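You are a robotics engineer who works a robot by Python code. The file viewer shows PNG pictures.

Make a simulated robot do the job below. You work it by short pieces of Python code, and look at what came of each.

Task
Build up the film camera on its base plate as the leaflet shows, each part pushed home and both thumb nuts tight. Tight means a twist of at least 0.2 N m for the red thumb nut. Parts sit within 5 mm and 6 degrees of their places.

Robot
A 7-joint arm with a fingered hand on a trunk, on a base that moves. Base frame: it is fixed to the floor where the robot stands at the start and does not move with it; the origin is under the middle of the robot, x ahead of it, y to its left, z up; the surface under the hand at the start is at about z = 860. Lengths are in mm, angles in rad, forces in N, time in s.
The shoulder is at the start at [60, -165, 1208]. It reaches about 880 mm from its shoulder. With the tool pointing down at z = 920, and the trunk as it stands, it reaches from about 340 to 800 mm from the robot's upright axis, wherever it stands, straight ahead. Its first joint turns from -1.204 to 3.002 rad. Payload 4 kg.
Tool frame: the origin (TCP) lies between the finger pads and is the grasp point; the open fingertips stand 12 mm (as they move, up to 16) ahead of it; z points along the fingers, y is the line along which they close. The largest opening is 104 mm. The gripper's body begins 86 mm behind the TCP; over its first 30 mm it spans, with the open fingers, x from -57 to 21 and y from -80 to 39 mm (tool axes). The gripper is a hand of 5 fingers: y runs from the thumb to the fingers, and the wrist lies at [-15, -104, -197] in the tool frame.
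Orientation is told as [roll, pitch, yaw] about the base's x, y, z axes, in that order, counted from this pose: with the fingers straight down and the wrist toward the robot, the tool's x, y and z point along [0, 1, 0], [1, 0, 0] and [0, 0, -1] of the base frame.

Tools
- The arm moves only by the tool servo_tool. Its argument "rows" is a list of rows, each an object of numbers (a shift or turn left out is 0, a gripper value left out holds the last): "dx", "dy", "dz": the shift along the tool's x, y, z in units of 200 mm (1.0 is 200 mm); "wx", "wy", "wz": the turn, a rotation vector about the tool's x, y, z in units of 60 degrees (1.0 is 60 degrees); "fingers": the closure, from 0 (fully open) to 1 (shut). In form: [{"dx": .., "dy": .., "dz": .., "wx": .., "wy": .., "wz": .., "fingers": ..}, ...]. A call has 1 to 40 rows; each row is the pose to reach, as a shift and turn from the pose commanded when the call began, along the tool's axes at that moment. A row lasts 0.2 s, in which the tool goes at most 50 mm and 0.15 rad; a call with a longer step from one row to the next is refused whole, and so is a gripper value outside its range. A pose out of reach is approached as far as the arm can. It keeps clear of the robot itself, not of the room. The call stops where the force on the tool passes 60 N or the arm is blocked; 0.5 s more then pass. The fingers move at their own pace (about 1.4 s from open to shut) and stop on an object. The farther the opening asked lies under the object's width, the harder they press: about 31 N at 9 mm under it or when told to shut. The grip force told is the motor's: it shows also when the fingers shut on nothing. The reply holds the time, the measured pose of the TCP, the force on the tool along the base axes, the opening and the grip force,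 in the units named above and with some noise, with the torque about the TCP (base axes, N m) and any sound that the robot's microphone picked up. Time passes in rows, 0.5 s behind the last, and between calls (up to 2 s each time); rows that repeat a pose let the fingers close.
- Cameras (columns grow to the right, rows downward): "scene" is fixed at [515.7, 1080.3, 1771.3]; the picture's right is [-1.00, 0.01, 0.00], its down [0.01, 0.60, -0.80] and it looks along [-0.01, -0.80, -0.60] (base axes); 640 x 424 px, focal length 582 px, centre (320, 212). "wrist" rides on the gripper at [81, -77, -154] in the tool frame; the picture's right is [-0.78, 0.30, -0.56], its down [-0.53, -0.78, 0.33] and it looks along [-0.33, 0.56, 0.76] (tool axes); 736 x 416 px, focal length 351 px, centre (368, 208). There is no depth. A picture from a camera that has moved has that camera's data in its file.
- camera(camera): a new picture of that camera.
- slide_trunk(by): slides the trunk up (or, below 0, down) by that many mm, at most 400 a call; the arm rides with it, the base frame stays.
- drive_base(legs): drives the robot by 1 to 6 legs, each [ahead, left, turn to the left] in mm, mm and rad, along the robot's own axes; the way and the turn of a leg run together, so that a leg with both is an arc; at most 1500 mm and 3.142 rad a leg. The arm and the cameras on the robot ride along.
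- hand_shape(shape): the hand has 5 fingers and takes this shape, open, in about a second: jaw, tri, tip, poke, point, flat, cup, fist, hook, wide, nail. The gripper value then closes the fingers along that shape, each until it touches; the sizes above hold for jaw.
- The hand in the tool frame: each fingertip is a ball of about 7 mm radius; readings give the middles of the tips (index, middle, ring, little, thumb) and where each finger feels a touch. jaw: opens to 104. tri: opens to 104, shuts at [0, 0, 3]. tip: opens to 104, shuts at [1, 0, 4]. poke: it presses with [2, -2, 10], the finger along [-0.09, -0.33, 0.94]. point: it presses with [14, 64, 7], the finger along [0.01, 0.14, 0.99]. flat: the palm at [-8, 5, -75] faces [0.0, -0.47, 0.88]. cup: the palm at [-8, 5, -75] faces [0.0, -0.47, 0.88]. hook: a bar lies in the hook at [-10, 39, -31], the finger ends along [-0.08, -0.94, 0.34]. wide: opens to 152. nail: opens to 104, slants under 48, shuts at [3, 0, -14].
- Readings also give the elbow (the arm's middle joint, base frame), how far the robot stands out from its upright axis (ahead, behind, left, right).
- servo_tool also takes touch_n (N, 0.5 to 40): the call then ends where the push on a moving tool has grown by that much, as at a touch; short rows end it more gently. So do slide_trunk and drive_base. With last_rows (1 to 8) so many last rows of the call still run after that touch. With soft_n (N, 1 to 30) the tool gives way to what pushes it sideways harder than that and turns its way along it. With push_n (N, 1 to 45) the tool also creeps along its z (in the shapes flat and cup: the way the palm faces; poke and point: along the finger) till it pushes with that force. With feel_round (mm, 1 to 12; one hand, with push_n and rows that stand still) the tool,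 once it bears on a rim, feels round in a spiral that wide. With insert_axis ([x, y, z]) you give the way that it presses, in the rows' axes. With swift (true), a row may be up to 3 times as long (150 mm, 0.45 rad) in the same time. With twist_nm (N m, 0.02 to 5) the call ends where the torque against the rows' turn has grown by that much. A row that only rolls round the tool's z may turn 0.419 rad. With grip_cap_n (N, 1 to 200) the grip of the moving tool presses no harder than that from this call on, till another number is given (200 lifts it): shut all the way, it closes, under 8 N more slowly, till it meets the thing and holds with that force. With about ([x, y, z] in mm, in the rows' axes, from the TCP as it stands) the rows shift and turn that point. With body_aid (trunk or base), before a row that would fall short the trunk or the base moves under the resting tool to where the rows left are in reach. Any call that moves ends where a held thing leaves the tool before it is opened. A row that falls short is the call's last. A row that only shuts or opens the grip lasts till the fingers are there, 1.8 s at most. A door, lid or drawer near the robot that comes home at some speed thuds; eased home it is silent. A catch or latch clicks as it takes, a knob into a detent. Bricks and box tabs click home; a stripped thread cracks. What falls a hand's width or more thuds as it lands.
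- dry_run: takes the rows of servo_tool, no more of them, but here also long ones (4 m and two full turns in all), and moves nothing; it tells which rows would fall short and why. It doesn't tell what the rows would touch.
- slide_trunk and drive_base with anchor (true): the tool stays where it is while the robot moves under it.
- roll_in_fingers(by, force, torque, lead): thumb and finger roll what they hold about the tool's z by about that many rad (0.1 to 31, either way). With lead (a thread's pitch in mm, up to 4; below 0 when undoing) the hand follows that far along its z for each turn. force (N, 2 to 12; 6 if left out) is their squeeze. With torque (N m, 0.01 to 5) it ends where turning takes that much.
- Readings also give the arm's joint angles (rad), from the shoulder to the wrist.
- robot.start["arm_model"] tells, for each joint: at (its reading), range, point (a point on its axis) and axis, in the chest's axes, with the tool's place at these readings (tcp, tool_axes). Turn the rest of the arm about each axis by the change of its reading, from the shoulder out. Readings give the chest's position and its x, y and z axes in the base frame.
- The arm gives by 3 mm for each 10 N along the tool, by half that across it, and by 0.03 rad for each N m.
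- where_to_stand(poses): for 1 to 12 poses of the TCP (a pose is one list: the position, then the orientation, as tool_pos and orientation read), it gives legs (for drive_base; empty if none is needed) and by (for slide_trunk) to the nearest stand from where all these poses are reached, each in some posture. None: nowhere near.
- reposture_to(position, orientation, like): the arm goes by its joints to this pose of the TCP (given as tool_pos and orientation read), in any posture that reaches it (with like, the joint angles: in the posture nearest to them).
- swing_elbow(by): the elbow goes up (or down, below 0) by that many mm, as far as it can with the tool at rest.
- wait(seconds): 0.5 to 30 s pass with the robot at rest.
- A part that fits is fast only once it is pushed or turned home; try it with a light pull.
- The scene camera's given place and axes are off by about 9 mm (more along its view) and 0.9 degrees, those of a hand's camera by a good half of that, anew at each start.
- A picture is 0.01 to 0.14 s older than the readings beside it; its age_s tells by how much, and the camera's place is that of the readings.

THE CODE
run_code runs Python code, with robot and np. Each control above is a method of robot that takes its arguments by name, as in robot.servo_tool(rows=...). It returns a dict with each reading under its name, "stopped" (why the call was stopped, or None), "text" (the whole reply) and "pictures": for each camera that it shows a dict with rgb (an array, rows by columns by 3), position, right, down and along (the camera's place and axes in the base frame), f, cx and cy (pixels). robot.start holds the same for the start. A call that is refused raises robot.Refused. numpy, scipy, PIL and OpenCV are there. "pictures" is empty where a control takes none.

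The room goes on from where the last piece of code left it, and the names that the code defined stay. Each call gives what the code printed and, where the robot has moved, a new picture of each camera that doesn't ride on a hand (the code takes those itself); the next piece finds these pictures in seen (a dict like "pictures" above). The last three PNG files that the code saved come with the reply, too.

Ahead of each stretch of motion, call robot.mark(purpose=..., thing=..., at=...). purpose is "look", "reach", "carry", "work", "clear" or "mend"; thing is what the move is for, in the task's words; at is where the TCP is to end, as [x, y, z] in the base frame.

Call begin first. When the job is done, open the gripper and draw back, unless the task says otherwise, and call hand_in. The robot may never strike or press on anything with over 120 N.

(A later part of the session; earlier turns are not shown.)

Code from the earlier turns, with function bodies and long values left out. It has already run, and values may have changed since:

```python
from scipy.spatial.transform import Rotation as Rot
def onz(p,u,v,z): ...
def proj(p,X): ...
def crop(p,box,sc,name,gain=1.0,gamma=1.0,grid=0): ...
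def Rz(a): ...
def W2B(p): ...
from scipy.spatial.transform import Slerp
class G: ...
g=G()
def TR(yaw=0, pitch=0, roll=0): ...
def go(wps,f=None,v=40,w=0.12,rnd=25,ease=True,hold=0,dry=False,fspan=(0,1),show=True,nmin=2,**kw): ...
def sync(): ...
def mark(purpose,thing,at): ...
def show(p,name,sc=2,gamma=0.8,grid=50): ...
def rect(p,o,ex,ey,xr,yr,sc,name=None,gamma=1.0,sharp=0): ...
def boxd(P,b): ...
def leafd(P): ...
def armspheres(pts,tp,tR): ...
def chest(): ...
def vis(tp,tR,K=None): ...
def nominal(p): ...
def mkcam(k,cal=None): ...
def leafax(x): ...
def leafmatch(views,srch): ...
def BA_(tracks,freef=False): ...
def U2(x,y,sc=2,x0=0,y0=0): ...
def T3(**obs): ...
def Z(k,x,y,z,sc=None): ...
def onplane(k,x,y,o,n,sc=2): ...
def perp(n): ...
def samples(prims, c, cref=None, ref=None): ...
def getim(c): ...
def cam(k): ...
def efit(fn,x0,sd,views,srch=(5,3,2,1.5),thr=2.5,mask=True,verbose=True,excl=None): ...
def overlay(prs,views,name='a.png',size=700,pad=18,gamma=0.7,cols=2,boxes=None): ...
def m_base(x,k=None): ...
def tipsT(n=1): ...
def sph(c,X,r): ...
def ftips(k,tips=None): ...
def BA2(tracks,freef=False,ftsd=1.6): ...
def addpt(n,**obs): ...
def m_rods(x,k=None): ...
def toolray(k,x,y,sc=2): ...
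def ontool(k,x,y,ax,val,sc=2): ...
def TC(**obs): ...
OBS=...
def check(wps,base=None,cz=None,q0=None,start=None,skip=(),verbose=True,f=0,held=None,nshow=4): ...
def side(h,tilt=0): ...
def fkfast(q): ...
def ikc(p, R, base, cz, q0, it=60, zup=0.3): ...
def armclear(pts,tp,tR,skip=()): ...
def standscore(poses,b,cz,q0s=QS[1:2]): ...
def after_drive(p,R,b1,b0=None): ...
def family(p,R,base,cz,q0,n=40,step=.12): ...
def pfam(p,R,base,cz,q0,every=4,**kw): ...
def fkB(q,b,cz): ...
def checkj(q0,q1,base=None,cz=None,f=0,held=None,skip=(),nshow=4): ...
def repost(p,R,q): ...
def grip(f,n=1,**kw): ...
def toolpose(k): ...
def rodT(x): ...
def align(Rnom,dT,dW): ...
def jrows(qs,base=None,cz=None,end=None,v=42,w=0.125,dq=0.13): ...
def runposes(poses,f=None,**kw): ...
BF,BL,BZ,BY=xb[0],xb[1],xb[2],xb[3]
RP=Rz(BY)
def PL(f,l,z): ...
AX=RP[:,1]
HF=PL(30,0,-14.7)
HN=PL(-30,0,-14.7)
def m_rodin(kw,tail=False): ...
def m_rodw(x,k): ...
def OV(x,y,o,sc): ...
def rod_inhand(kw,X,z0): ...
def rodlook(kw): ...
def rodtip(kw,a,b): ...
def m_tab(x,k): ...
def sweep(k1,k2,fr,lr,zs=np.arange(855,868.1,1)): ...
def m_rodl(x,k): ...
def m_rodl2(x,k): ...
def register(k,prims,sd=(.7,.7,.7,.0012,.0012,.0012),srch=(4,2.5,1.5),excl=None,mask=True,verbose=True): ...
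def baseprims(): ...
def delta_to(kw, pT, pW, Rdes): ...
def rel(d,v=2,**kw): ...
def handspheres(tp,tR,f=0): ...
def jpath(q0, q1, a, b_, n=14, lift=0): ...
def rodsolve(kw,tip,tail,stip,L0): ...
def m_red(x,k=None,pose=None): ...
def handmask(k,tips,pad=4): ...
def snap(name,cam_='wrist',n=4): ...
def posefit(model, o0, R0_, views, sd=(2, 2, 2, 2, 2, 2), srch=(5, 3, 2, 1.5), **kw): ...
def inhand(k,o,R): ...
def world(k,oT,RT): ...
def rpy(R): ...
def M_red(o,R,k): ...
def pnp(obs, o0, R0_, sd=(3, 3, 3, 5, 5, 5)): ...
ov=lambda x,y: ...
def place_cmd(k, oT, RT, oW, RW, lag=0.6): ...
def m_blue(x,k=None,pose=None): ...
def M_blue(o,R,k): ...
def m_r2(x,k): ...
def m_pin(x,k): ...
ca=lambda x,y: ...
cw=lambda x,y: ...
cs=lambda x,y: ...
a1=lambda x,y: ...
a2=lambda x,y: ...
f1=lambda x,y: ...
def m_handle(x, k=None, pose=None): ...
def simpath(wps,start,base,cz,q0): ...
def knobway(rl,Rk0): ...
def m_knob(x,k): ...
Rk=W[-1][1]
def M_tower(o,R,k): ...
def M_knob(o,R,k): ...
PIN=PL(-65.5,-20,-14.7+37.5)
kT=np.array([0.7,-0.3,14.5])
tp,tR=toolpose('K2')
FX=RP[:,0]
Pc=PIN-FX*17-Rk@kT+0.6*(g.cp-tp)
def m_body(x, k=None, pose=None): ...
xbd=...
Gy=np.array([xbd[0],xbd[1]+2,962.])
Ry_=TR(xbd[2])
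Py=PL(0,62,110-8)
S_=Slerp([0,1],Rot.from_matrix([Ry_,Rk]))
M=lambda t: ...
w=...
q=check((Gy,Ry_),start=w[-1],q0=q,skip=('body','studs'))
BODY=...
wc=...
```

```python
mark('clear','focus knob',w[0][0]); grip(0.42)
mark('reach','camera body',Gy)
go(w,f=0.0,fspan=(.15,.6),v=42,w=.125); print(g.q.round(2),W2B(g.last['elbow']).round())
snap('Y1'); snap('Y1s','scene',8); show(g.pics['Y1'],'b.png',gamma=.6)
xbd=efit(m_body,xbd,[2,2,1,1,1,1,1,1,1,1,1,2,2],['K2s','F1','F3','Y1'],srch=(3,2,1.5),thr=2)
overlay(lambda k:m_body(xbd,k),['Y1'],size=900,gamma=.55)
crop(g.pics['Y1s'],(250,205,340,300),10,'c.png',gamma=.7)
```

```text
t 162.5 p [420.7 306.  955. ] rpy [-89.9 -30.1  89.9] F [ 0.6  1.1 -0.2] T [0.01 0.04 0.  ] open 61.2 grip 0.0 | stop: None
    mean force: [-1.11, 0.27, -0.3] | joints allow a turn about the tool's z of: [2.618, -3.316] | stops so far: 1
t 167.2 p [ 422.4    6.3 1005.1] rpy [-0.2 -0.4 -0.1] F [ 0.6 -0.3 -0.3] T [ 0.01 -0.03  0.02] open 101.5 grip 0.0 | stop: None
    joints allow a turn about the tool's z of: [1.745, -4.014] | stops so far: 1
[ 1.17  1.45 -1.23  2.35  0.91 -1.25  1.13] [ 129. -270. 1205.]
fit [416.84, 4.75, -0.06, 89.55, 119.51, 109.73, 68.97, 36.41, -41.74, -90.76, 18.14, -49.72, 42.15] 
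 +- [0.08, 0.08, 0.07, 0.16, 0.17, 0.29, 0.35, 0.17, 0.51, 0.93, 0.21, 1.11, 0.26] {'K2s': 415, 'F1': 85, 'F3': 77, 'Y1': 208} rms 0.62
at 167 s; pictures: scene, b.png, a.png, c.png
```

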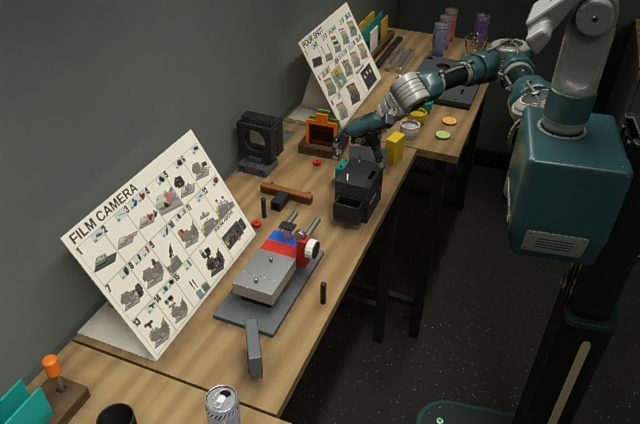

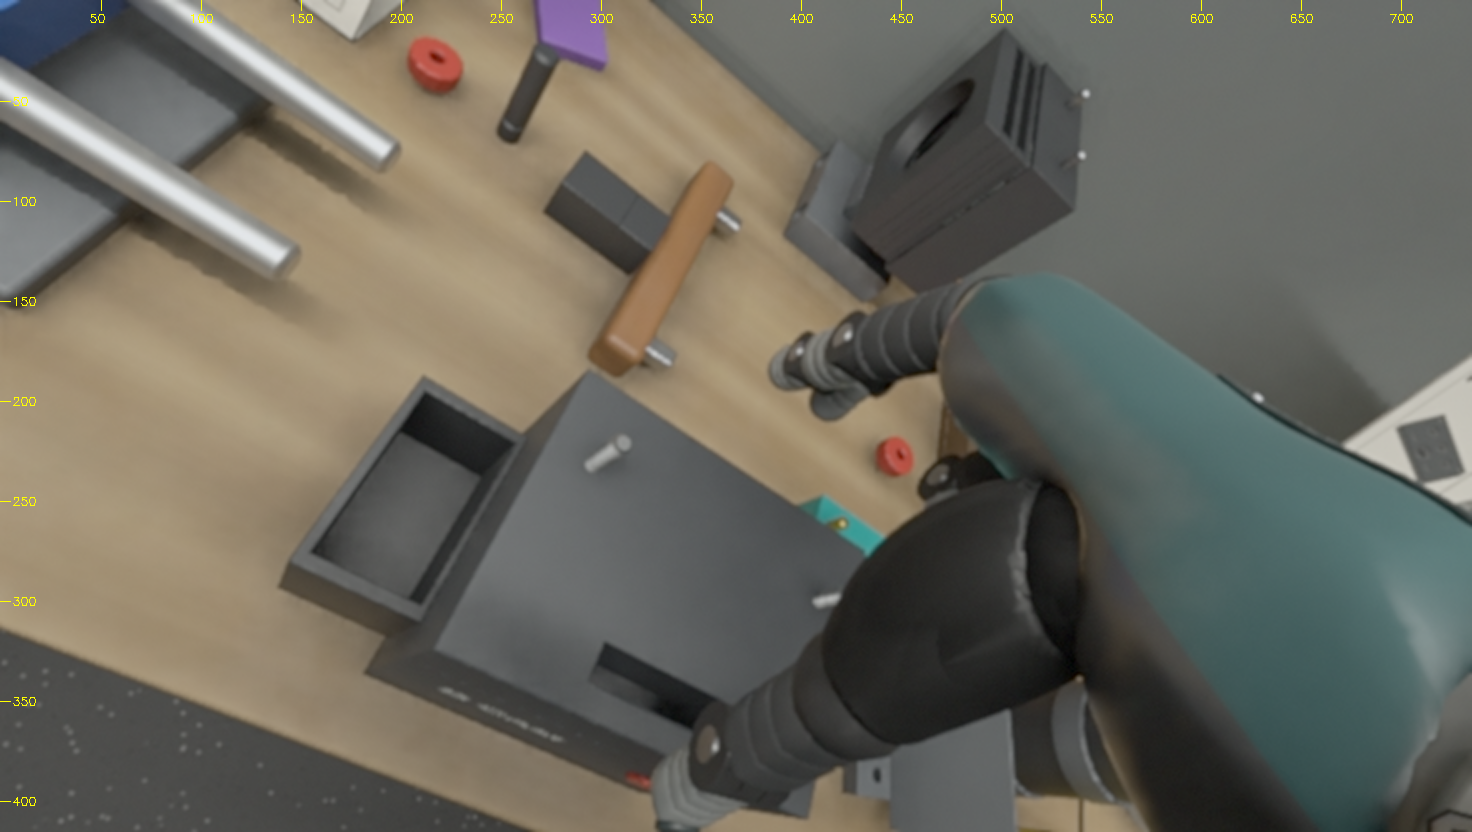

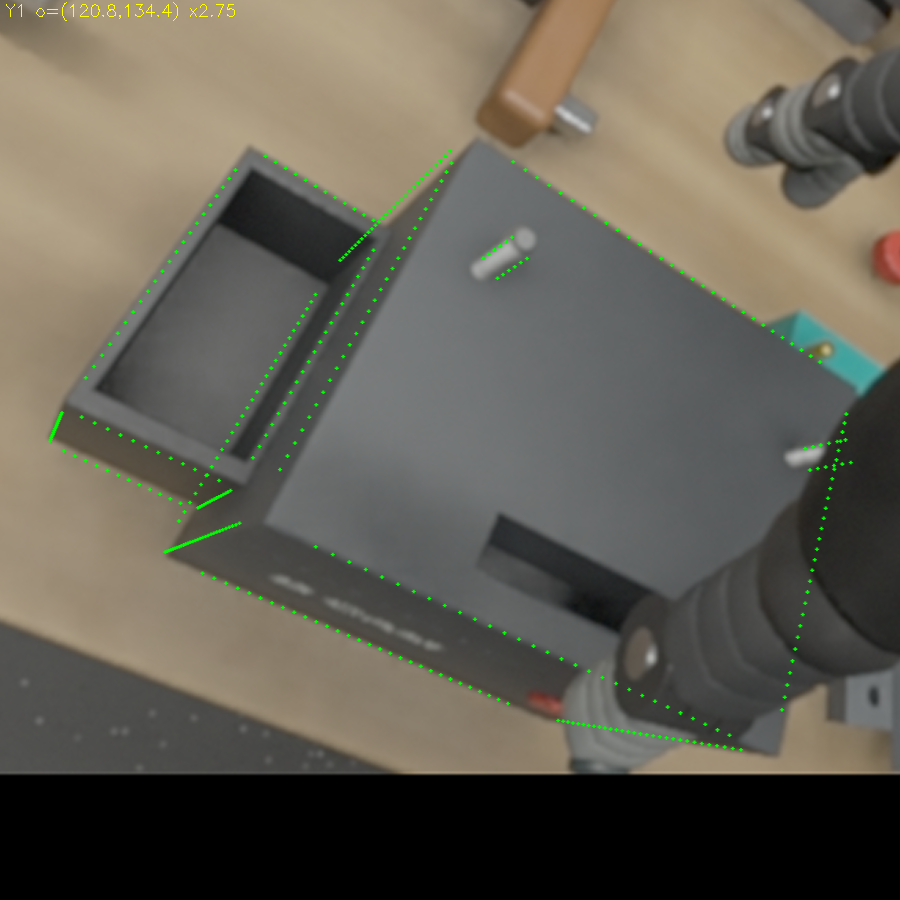

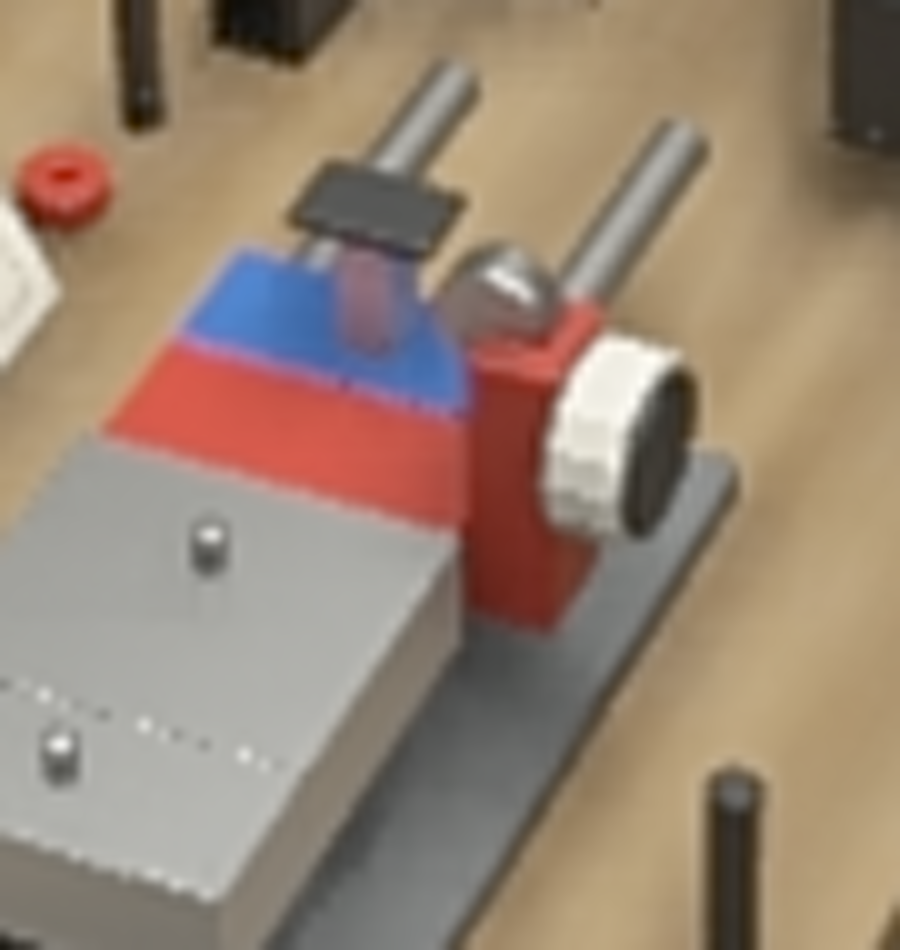

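```python
xh=efit(m_handle,[606.3,39.4,-1.2,146,21,30,28,26,54,2,-55,54,8,16],[2,2,1,2,2,2,2,2,2,2,2,2,1,2],['A1','A2','F1','S0'],srch=(3,2,1.5))
def m_card(x,k=None,pose=None):
    f,l,yaw,L,w,t=x; R=Rz(yaw); o=np.array([f,l,860+t/2])
    if pose is not None: o,R=pose
    return [('box',o,R,[-L/2,-w/2,-t/2],[L/2,w/2,t/2])]
xc=efit(m_card,[723,154,30,56,40,9],[3,3,3,3,3,3],['A1','A2','K1','R8'],srch=(4,3,2,1.5))
def m_cyl(x,k=None): return [('cyl',[x[0],x[1],860],[x[0],x[1],860+x[2]],x[3])]
xn1=efit(m_cyl,[623.8,183.3,14,12],[2,2,2,2],['A1','A2','U2','F1','S0'],srch=(3,2,1.5))
xn2=efit(m_cyl,[595.4,-142.2,12,12],[2,2,2,2],['A1','W0','F1','Y1s'],srch=(3,2,1.5))
xa2=efit(m_cyl,[623.7,140,60,6],[2,2,2,2],['A1','A2','U2','F1','S0'],srch=(3,2,1.5))
xa1=efit(m_cyl,[372,362.5,60,6],[2,2,2,2],['B1','B2','K2','S0'],srch=(3,2,1.5))
LM=dict(handle=m_handle(xh)[:2],card=m_card(xc),nut1=m_cyl(xn1),nut2=m_cyl(xn2),ant2=m_cyl(xa2),ant1=m_cyl(xa1))
def marks(*ex): return [p for k,v in LM.items() if k not in ex for p in v]
register('Y1',marks()+baseprims()[3:5],sd=(1.5,1.5,1.5,.002,.002,.002),srch=(6,4,2.5,1.5))
print(g.pics['Y1']['age_s'])
overlay(marks()+m_body(xbd)[:2]+[('cyl',H-AX*170,H-AX*100,7.6) for H in(HF,HN)],['Y1'],size=1200,boxes={'Y1':(0,0,480,416)})
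```

```text
fit [607.17, 39.13, -0.96, 146.61, 19.14, 27.31, 27.75, 25.92, 55.52, 1.27, -54.39, 55.11, 9.47, 16.7] 
 +- [0.28, 0.12, 0.13, 0.55, 0.23, 0.22, 0.31, 0.57, 0.35, 0.32, 0.35, 0.58, 0.34, 0.38] {'A1': 260, 'A2': 248, 'F1': 162, 'S0': 289} rms 0.69
fit [724.44, 154.13, 31.6, 55.66, 39.42, 9.64] 
 +- [0.15, 0.1, 0.31, 0.26, 0.18, 0.24] {'A1': 79, 'A2': 101, 'K1': 80, 'R8': 100} rms 0.86
fit [623.57, 182.78, 14.67, 11.95] 
 +- [0.26, 0.17, 0.29, 0.13] {'A1': 56, 'A2': 50, 'U2': 50, 'F1': 49, 'S0': 53} rms 0.72
fit [595.64, -142.05, 12.1, 11.84] 
 +- [0.21, 0.14, 0.66, 0.11] {'A1': 60, 'W0': 59, 'F1': 60, 'Y1s': 58} rms 0.76
fit [623.95, 139.69, 58.79, 5.81] 
 +- [0.18, 0.12, 0.3, 0.1] {'A1': 57, 'A2': 63, 'U2': 62, 'F1': 55, 'S0': 63} rms 0.70
fit [371.79, 363.3, 58.29, 6.24] 
 +- [0.07, 0.11, 0.23, 0.06] {'B1': 65, 'B2': 65, 'K2': 47, 'S0': 65} rms 0.67
registered Y1 [-0.27  0.05  0.69] [0.22 0.21 0.02]
0.098
at 167 s; pictures: a.png
```

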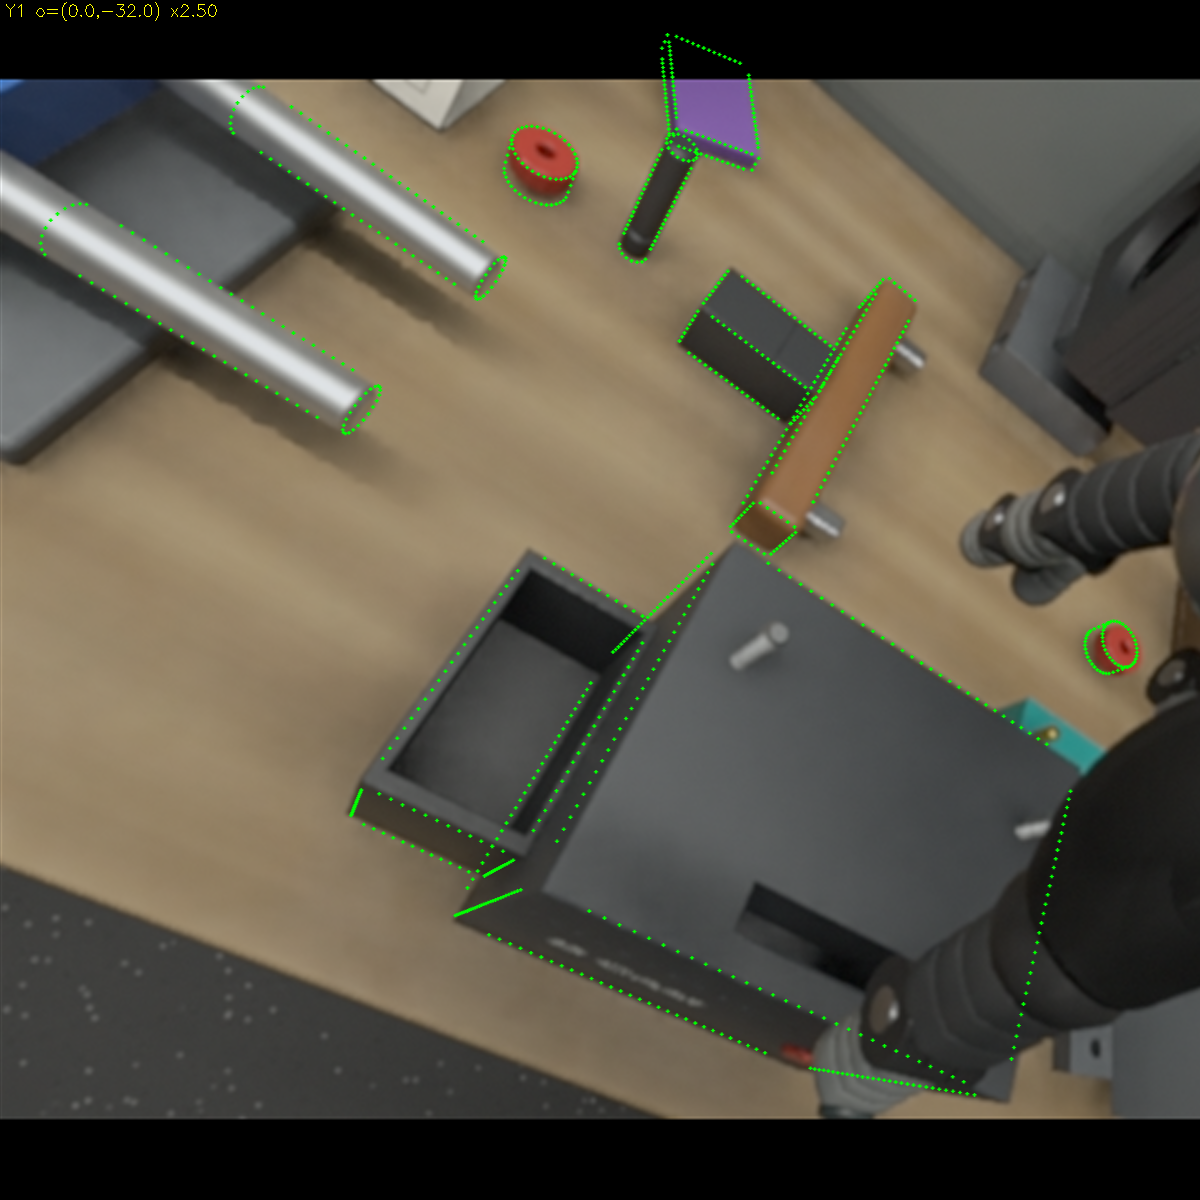

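```python
import inspect
overlay(m_body(xbd),['Y1','Y1s','K1','R13'],size=650)
show(cam('Y1'),'b.png',0.7)
```

```text
at 167 s; pictures: a.png, b.png
```

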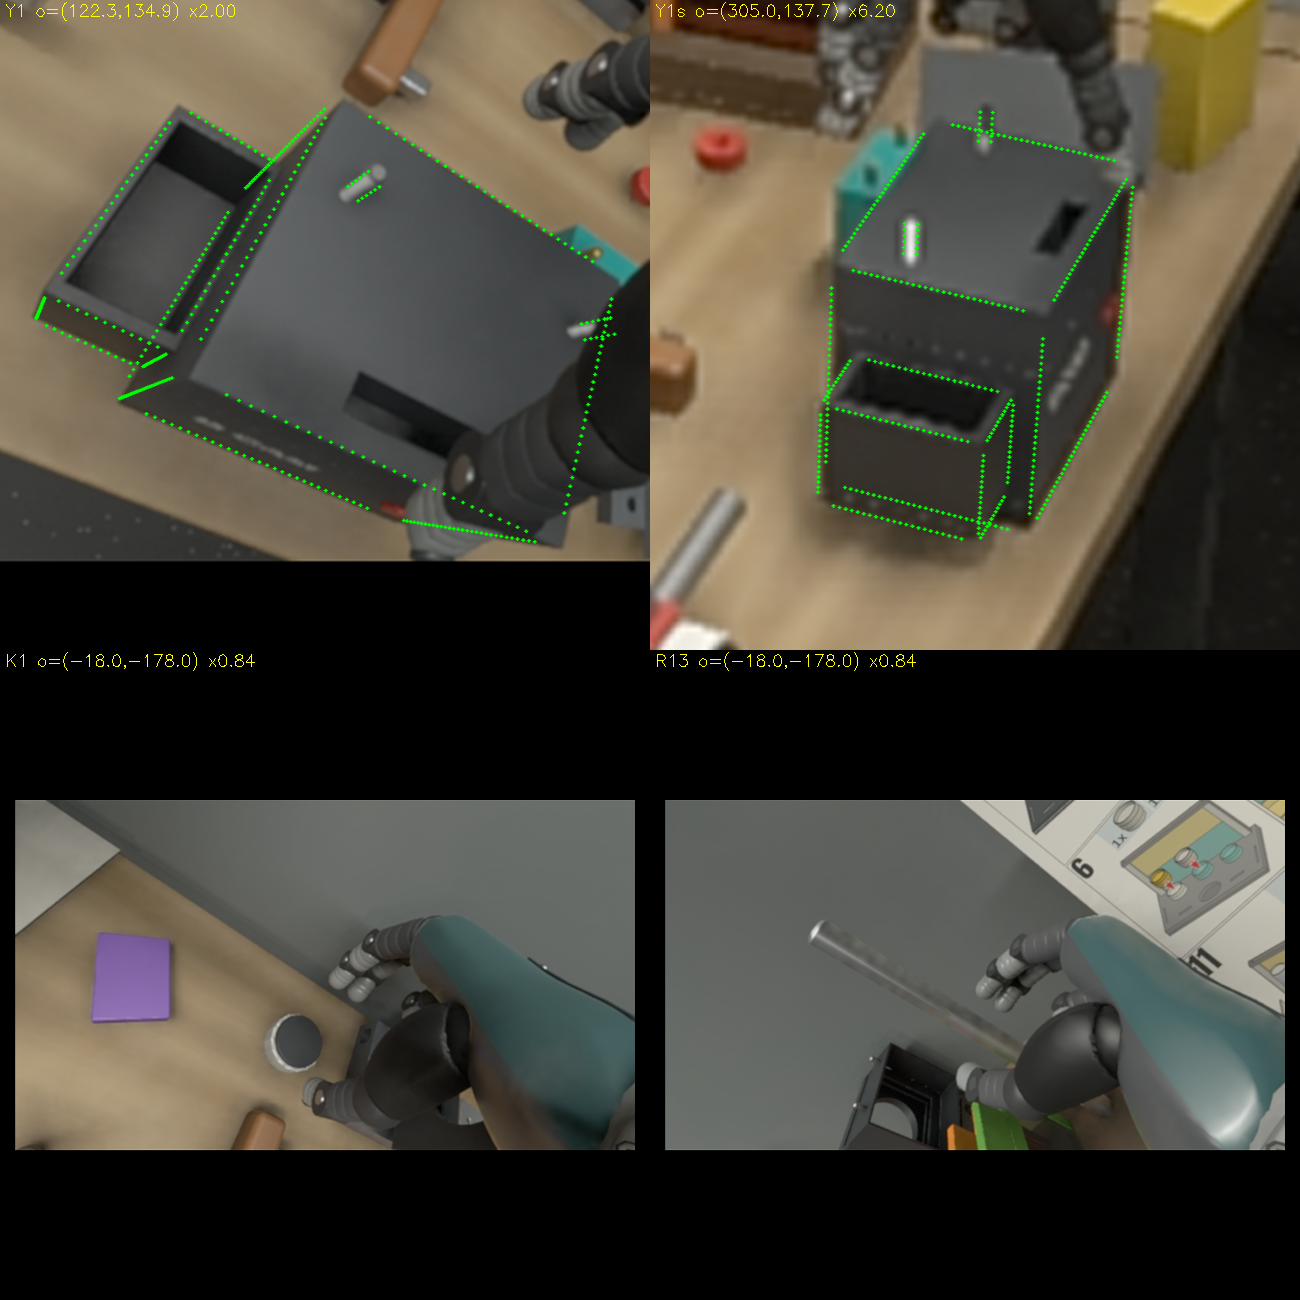

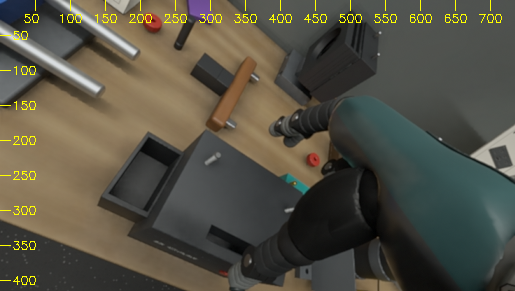

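```python
vs=[]
for k in g.pics:
    try:
        c=cam(k)
    except Exception as e:
        continue
    u=proj(c,np.array([[416.8,4.7,940.]]))[0]; H,W=c['rgb'].shape[:2]; d=(np.array([416.8,4.7,940.])-c['position'])
    if 0<u[0]<W and 0<u[1]<H and d@c['along']>0 and c.get('cam')=='wrist': vs.append(k); print(k,u.round(),np.linalg.norm(d).round())
x0=xbd.copy(); x0[1]-=1.5; x0[4]-=1; 
xn=efit(m_body,x0,[2,3,1.5,1,3,1,2,2,2,2,2,2,3],['Y1','Y1s'],srch=(7,5,3,2,1.5))
overlay(m_body(xn),['Y1','Y1s']+[k for k in vs if k in('B1','B2','A2','F1')][:4],size=620)
```

```text
A1 [ 33. 207.] 387.0
Y1 [322. 299.] 244.0
fit [416.61, 3.64, -0.43, 89.93, 118.57, 109.74, 68.05, 35.93, -41.41, -92.37, 17.89, -48.07, 45.48] 
 +- [0.18, 0.64, 0.12, 0.29, 1.22, 0.45, 0.34, 0.19, 0.63, 0.92, 0.97, 1.74, 0.86] {'Y1': 275, 'Y1s': 424} rms 0.58
at 167 s; pictures: a.png
```

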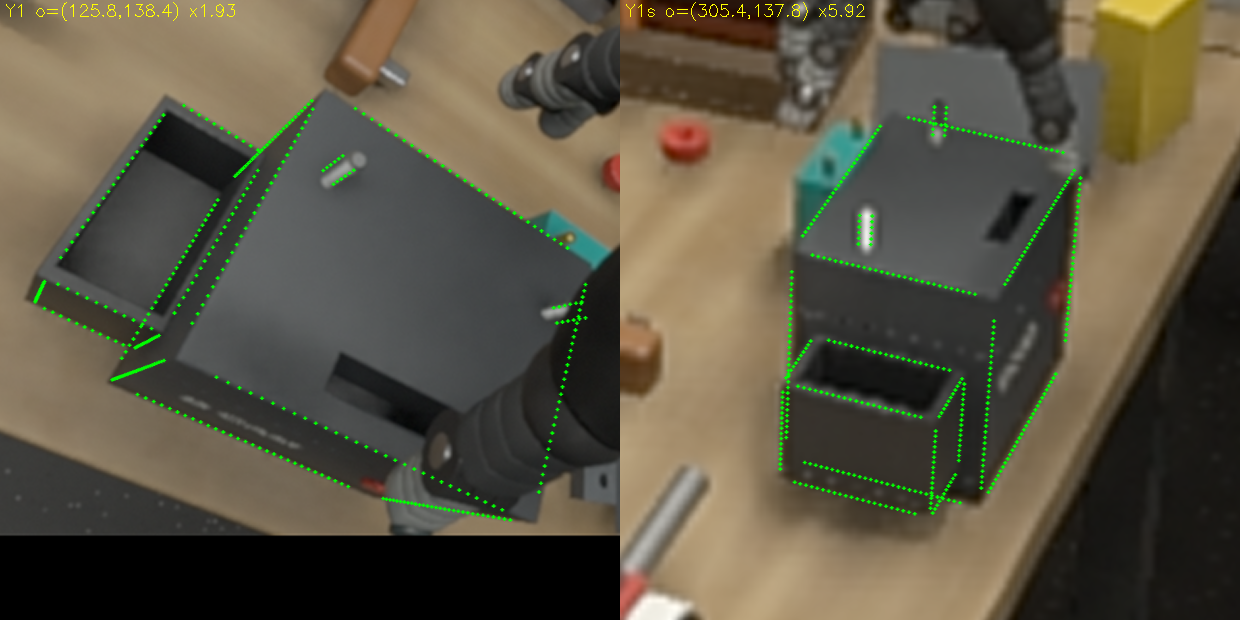

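```python
crop(cam('Y1'),(130,170,450,416),4,'a.png',gamma=0.55)
crop(cam('Y1s'),(310,130,405,235),10,'b.png',gamma=0.55)
c=cam('A1'); crop(c,(0,100,200,320),4,'c.png',gamma=0.55)
```

```text
at 167 s; pictures: a.png, b.png, c.png
```

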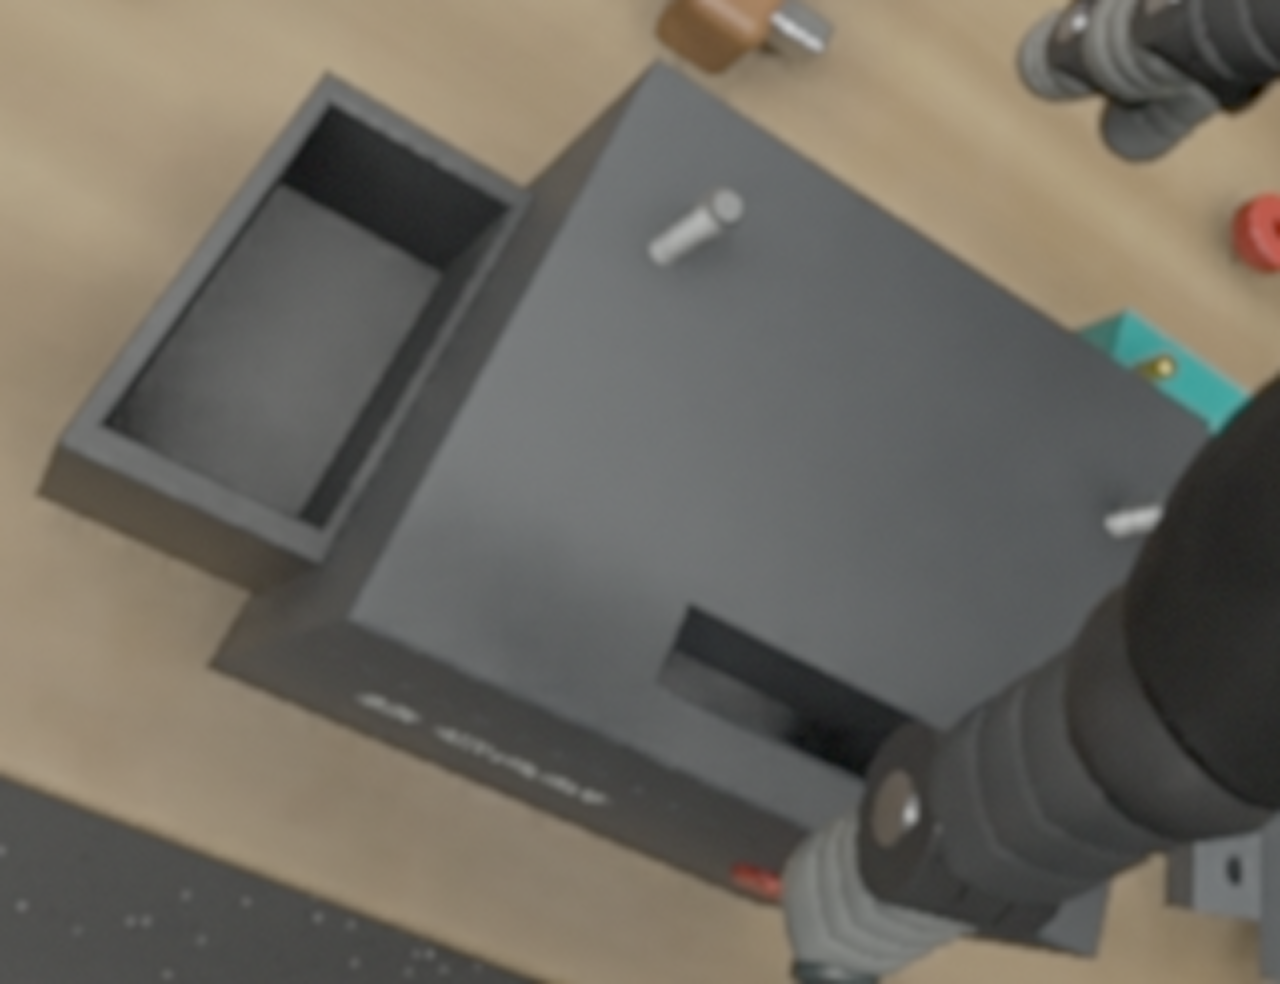

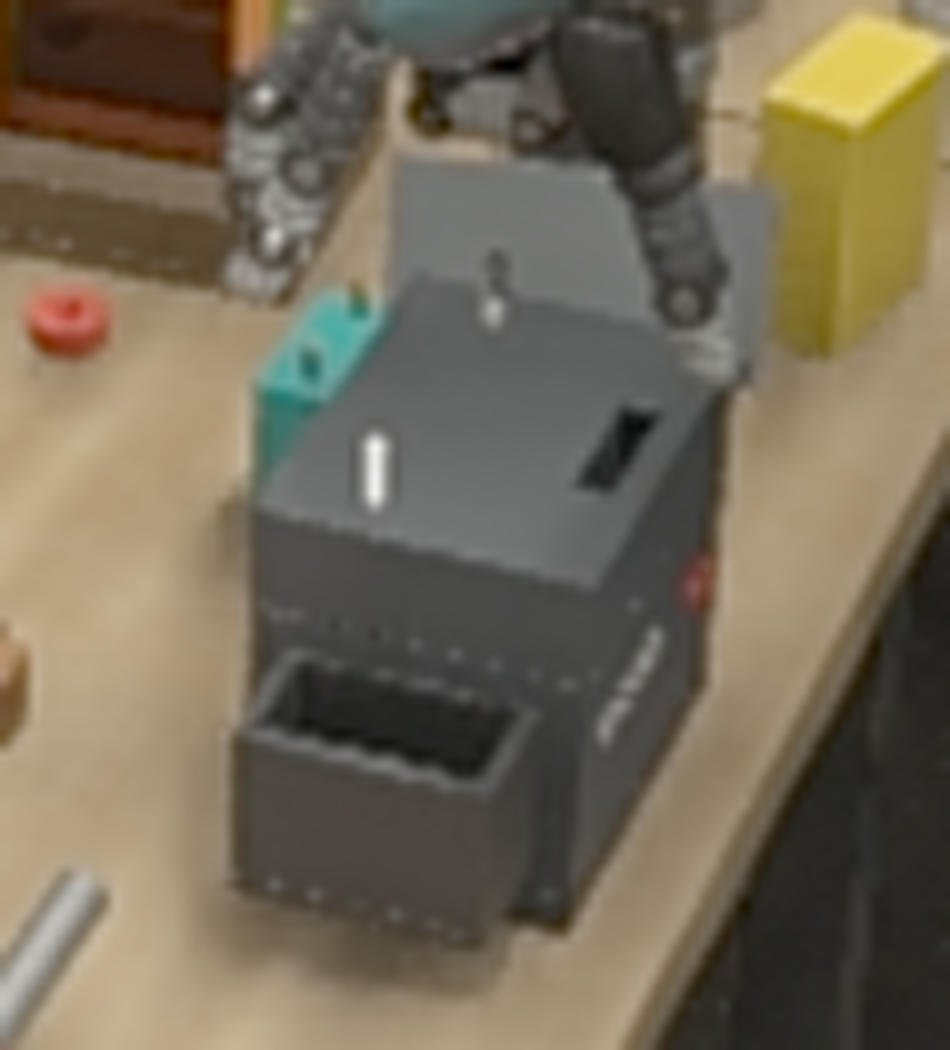

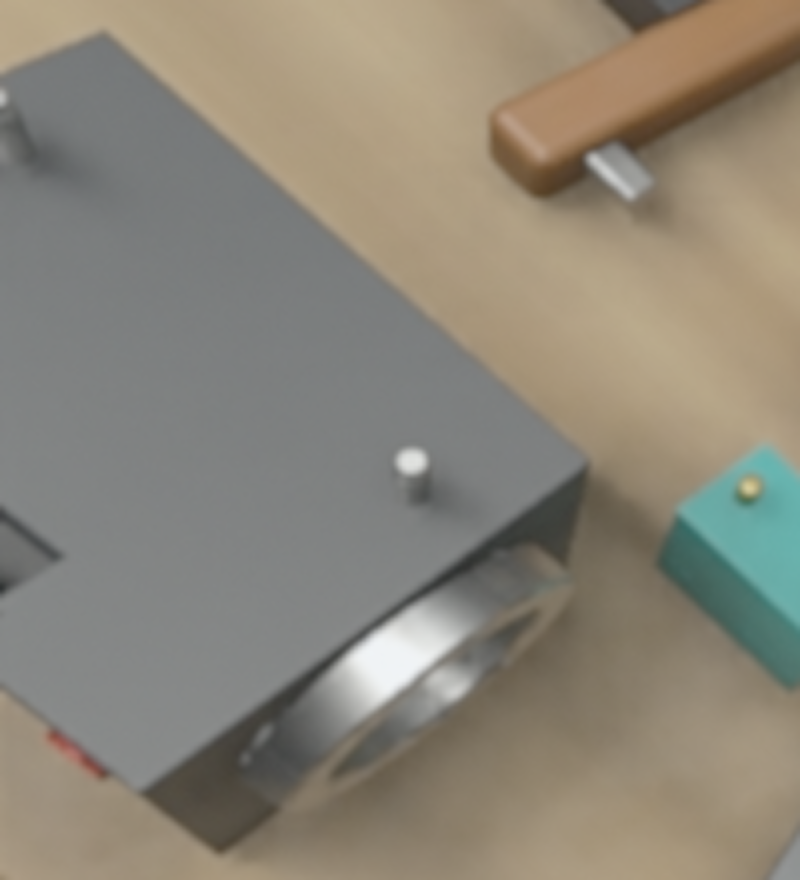

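```python
c=cam('Y1')
def Yz(x,y,z): return onz(c,*U2(x,y,4,130,170),z).round(1)
for n,(x,y,z) in dict(trf=(658,60,970),trn=(350,620,970),tfn=(1097,956,970),brn=(209,665,860),stud=(660,254,970),studT=(727,206,988),stud2=(1115,524,970),slot1=(692,603,970),slot2=(657,680,970),
   p1=(328,70,928),p2=(63,437,928),p3=(320,563,928),p4=(527,187,928),pb=(38,494,878),i1=(331,105,928),i2=(103,424,928),i3=(322,528,928),i4=(510,207,928),fl=(285,185,882)).items(): print(n,Yz(x,y,z))
print(c['position'],g.cal['view'].get('Y1'))
cA=cam('A1')
for n,(x,y,z) in dict(trf=(105,32,970),tff=(588,462,970),tfn=(143,792,970),bfn=(222,853,860),stud=(418,492,970),studT=(412,462,988),slot=(64,555,970)).items(): print('A1',n,onz(cA,*U2(x,y,4,0,100),z).round(1))
cS=cam('Y1s')
for n,(x,y,z) in dict(trf=(252,512,970),trn=(595,585,970),tff=(412,275,970),brn=(568,930,860),bfn=(712,680,860),stud=(374,505,970),stud2=(492,325,970),s1=(578,487,970),s2=(605,492,970),s3=(661,413,970),s4=(632,408,970)).items(): print('S',n,onz(cS,*U2(x,y,10,310,130),z).round(1))
```

```text
trf [461.6  62.3 970. ]
trn [371.8  62.3 970. ]
tfn [372.2 -57.  970. ]
brn [372.2  63.  860. ]
stud [433.5  48.5 970. ]
studT [436.3  47.2 988. ]
stud2 [433.7 -41.5 970. ]
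slot1 [391.3  23.  970. ]
slot2 [380.5  23.4 970. ]
p1 [451.7 101.9 928. ]
p2 [384.2 101.9 928. ]
p3 [383.4  63.5 928. ]
p4 [451.8  64.9 928. ]
pb [383.5 102.2 878. ]
i1 [446.6  98.4 928. ]
i2 [387.9  98.7 928. ]
i3 [387.8  65.7 928. ]
i4 [447.   65.6 928. ]
fl [448.6  98.2 882. ]
[ 343.7655087    91.61638002 1156.13529167] [-2.68099794e-01  4.76632896e-02  6.91590230e-01  3.88681178e-03
  3.60088384e-03  2.96060741e-04]
A1 trf [460.7  61.5 970. ]
A1 tff [461.4 -57.6 970. ]
A1 tfn [372.8 -59.1 970. ]
A1 bfn [373.2 -57.9 860. ]
A1 stud [435.8 -43.3 970. ]
A1 studT [435.5 -42.8 988. ]
A1 slot [391.6 -18.8 970. ]
S trf [460.5  65.4 970. ]
S trn [372.1  62.1 970. ]
S tff [461.3 -55.  970. ]
S brn [373.1  58.8 860. ]
S bfn [371.8 -60.6 860. ]
S stud [433.6  50.5 970. ]
S stud2 [433.9 -40.1 970. ]
S s1 [389.4  23.  970. ]
S s2 [382.5  22.4 970. ]
S s3 [380.6 -17.5 970. ]
S s4 [388.1 -16.8 970. ]
at 167 s; pictures: none, as the robot has not moved
```

```python
x0=np.array([416.8,2.5,0,89.8,120,110,68,39.5,-42,-92,17.5,-45,45])
xbd=efit(m_body,x0,[.5,.5,.5,.3,.3,.3,1,1,1,1,1,.5,.5],['Y1','Y1s'],srch=(2,1.5))
overlay(m_body(xbd),['Y1','Y1s'],size=620)
print(OBS['body'],OBS['pocket'],OBS['studs'])
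print(g.cp,g.p,g.R.round(3),g.last['fingertips'])
```

```text
fit [416.6, 2.91, -0.32, 89.85, 119.98, 109.79, 67.99, 39.38, -41.36, -90.63, 17.17, -45.44, 44.62] 
 +- [0.14, 0.27, 0.11, 0.23, 0.5, 0.33, 0.33, 0.17, 0.53, 0.83, 0.71, 0.91, 0.46] {'Y1': 300, 'Y1s': 428} rms 0.57
([372, -72, 860], [462, 64, 971]) ([384, 60, 875], [451, 102, 931]) ([430, -48, 860], [441, 50, 990])
[ 419.58151875    6.72237363 1004.        ] [ 422.40990719    6.31508563 1005.1       ] [[ 0.002  1.     0.007]
 [ 1.    -0.002 -0.003]
 [-0.003  0.007 -1.   ]] [[9.4, 58.2, 2.6], [-9.2, 59.1, 4.7], [-24.8, -6.9, -55.8], [-36.6, -8.4, -62.7], [-0.4, -59.7, 2.3]]
at 167 s; pictures: a.png
```

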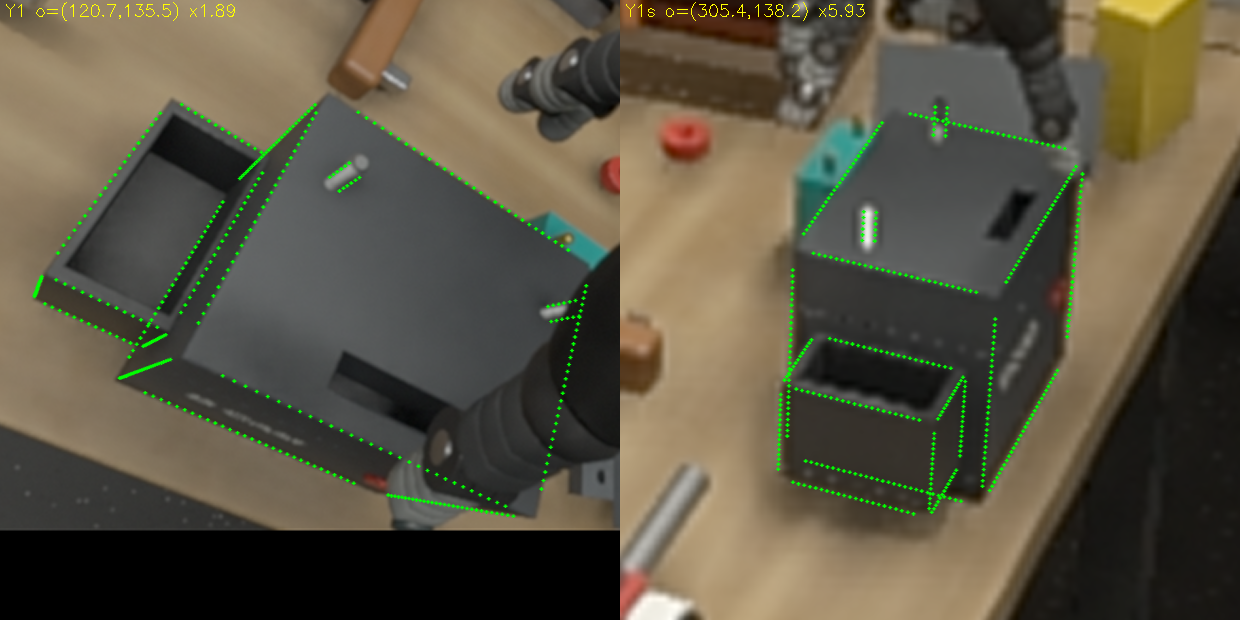

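```python
xbd[1]=2.6; xbd[2]=-0.15
Gy=np.array([416.7,6,963.]); Ry0=TR(-0.15)
mark('reach','camera body',Gy)
r=go([(Gy+[-0.5,0,24],Ry0),(Gy,Ry0)],v=10,touch_n=6,rnd=8)
print(r.get('touch'),g.p,g.F)
if not r['stopped']:
    r=grip(1.0,grip_cap_n=200); print(r['text'])
snap('Y2'); show(cam('Y2'),'a.png',2)
```

```text
t 169.4 p [419.4   5.6 964.9] rpy [-0.2 -0.2 -0.2] F [-0.1  0.2 -0.5] T [-0.03 -0.03 -0.03] open 101.5 grip 0.1 | stop: None
    joints allow a turn about the tool's z of: [1.745, -4.014] | stops so far: 1
None [419.44812888   5.62380477 964.9       ] [-0.07685906  0.18464204 -0.5       ]
t 170.7 p [418.    6.  964.9] rpy [-0.2 -0.3 -0.2] F [-1.3  0.2  0.6] T [-0.01 -0.07 -0.02] open 85.4 grip 30.9 | stop: None
    mean force: [-0.4, 0.19, 0.15] | touch: [[8.9, 42.9, 3.7], [-8.5, 43.2, 3.8], -, -, [-0.3, -47.2, -4.1]] | joints allow a turn about the tool's z of: [1.745, -4.014] | stops so far: 1
t: 170.7
tool_pos: [388.2, -155.1, 964.9]
orientation: [-0.004, -0.005, -0.398]
force: [-1.1, 0.7, 0.6]
mean force: [-0.4, 0.19, 0.15]
ft_torque: [-0.04, -0.06, -0.02]
opening: 85.4
grasp_force: 30.9
shape: tri
fingertips: [[8.9, 47.9, 3.6], [-9.1, 47.9, 4.1], [-25.3, -6.4, -55.8], [-35.6, -8.1, -63.0], [0.1, -51.8, 3.3]]
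touch: [[8.9, 42.9, 3.7], [-8.5, 43.2, 3.8], -, -, [-0.3, -47.2, -4.1]]
joint angles: [1.077, 1.44, -1.286, 2.334, 0.778, -1.175, 1.19]
elbow: [17.5, -295.9, 1200.8]
joints allow a turn about the tool's z of: [1.745, -4.014]
trunk travel left (down, up): [-718.0, 192.0]
robot x, y, heading: [30.3, 216.7, -0.254]
stands out: [512.0, 240.0, 240.0, 573.0]
chest position: [30.1, 210.6, 1224.5]
chest axes: [[0.9676, -0.2524, -0.0011], [0.2524, 0.9676, 0.0036], [0.0001, -0.0037, 1.0]]
stops so far: 1
at 171 s; pictures: scene, a.png
```

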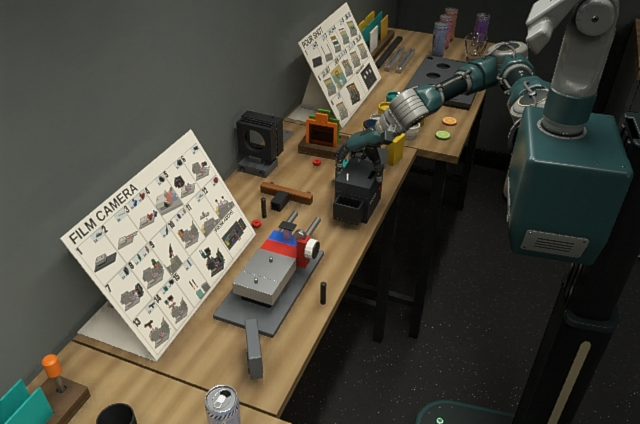

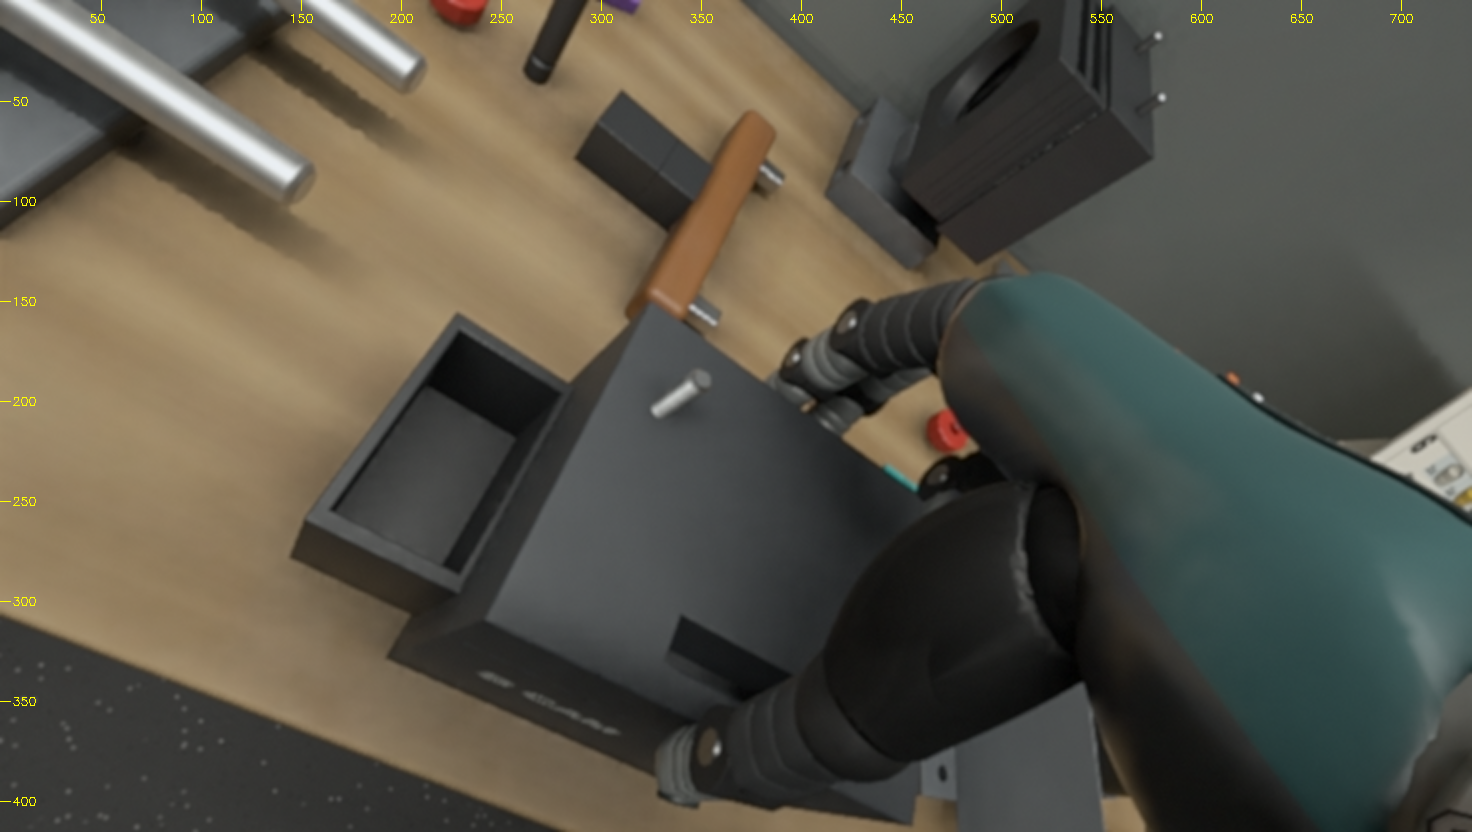

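```python
Py=PL(0,62,102)
mark('carry','camera body',PL(0,63,105))
r=go((Gy+[3,0,28],Ry0),v=10,hold=1)
print(r['fingertips'])
snap('Y3'); snap('Y3s','scene')
oB=np.array([xbd[0],xbd[1],860+xbd[5]]); oT0,RT0=inhand('Y2',oB,Rz(xbd[2]))
mb=lambda o,R,k=None: m_body(xbd,pose=(o,R))
o3,R3=posefit(mb,*world('Y3',oT0,RT0),['Y3'])
oT,RT=inhand('Y3',o3,R3); print(oT0.round(2),oT.round(2),Rot.from_matrix(R3).as_euler('xyz',degrees=True).round(2))
overlay(mb(o3,R3),['Y3','Y3s'],size=620)
```

```text
t 172.3 p [421.1   6.2 995.3] rpy [-0.2 -0.2 -0.2] F [ -0.3  -0.3 -11.6] T [-0.01 -0.03 -0.04] open 85.7 grip 31.1 | stop: None
    touch: [[9.7, 44.2, 3.7], [-9.3, 43.5, 4.6], -, -, [0.8, -46.2, -1.8]] | joints allow a turn about the tool's z of: [1.745, -4.014] | stops so far: 1
[[8.9, 47.9, 3.6], [-9.1, 47.9, 4.1], [-24.7, -5.0, -65.2], [-37.3, -4.4, -71.5], [0.3, -51.4, 3.4]]
fit [1.49, 0.2, -1.22, 0.13, 0.09, -0.42] 
 +- [0.13, 0.09, 0.32, 0.1, 0.1, 0.07] {'Y3': 324} rms 0.60
[-3.1  -1.93 -5.23] [-2.9  -0.45 -4.  ] [ 0.12  0.16 -0.5 ]
at 172 s; pictures: scene, a.png
```

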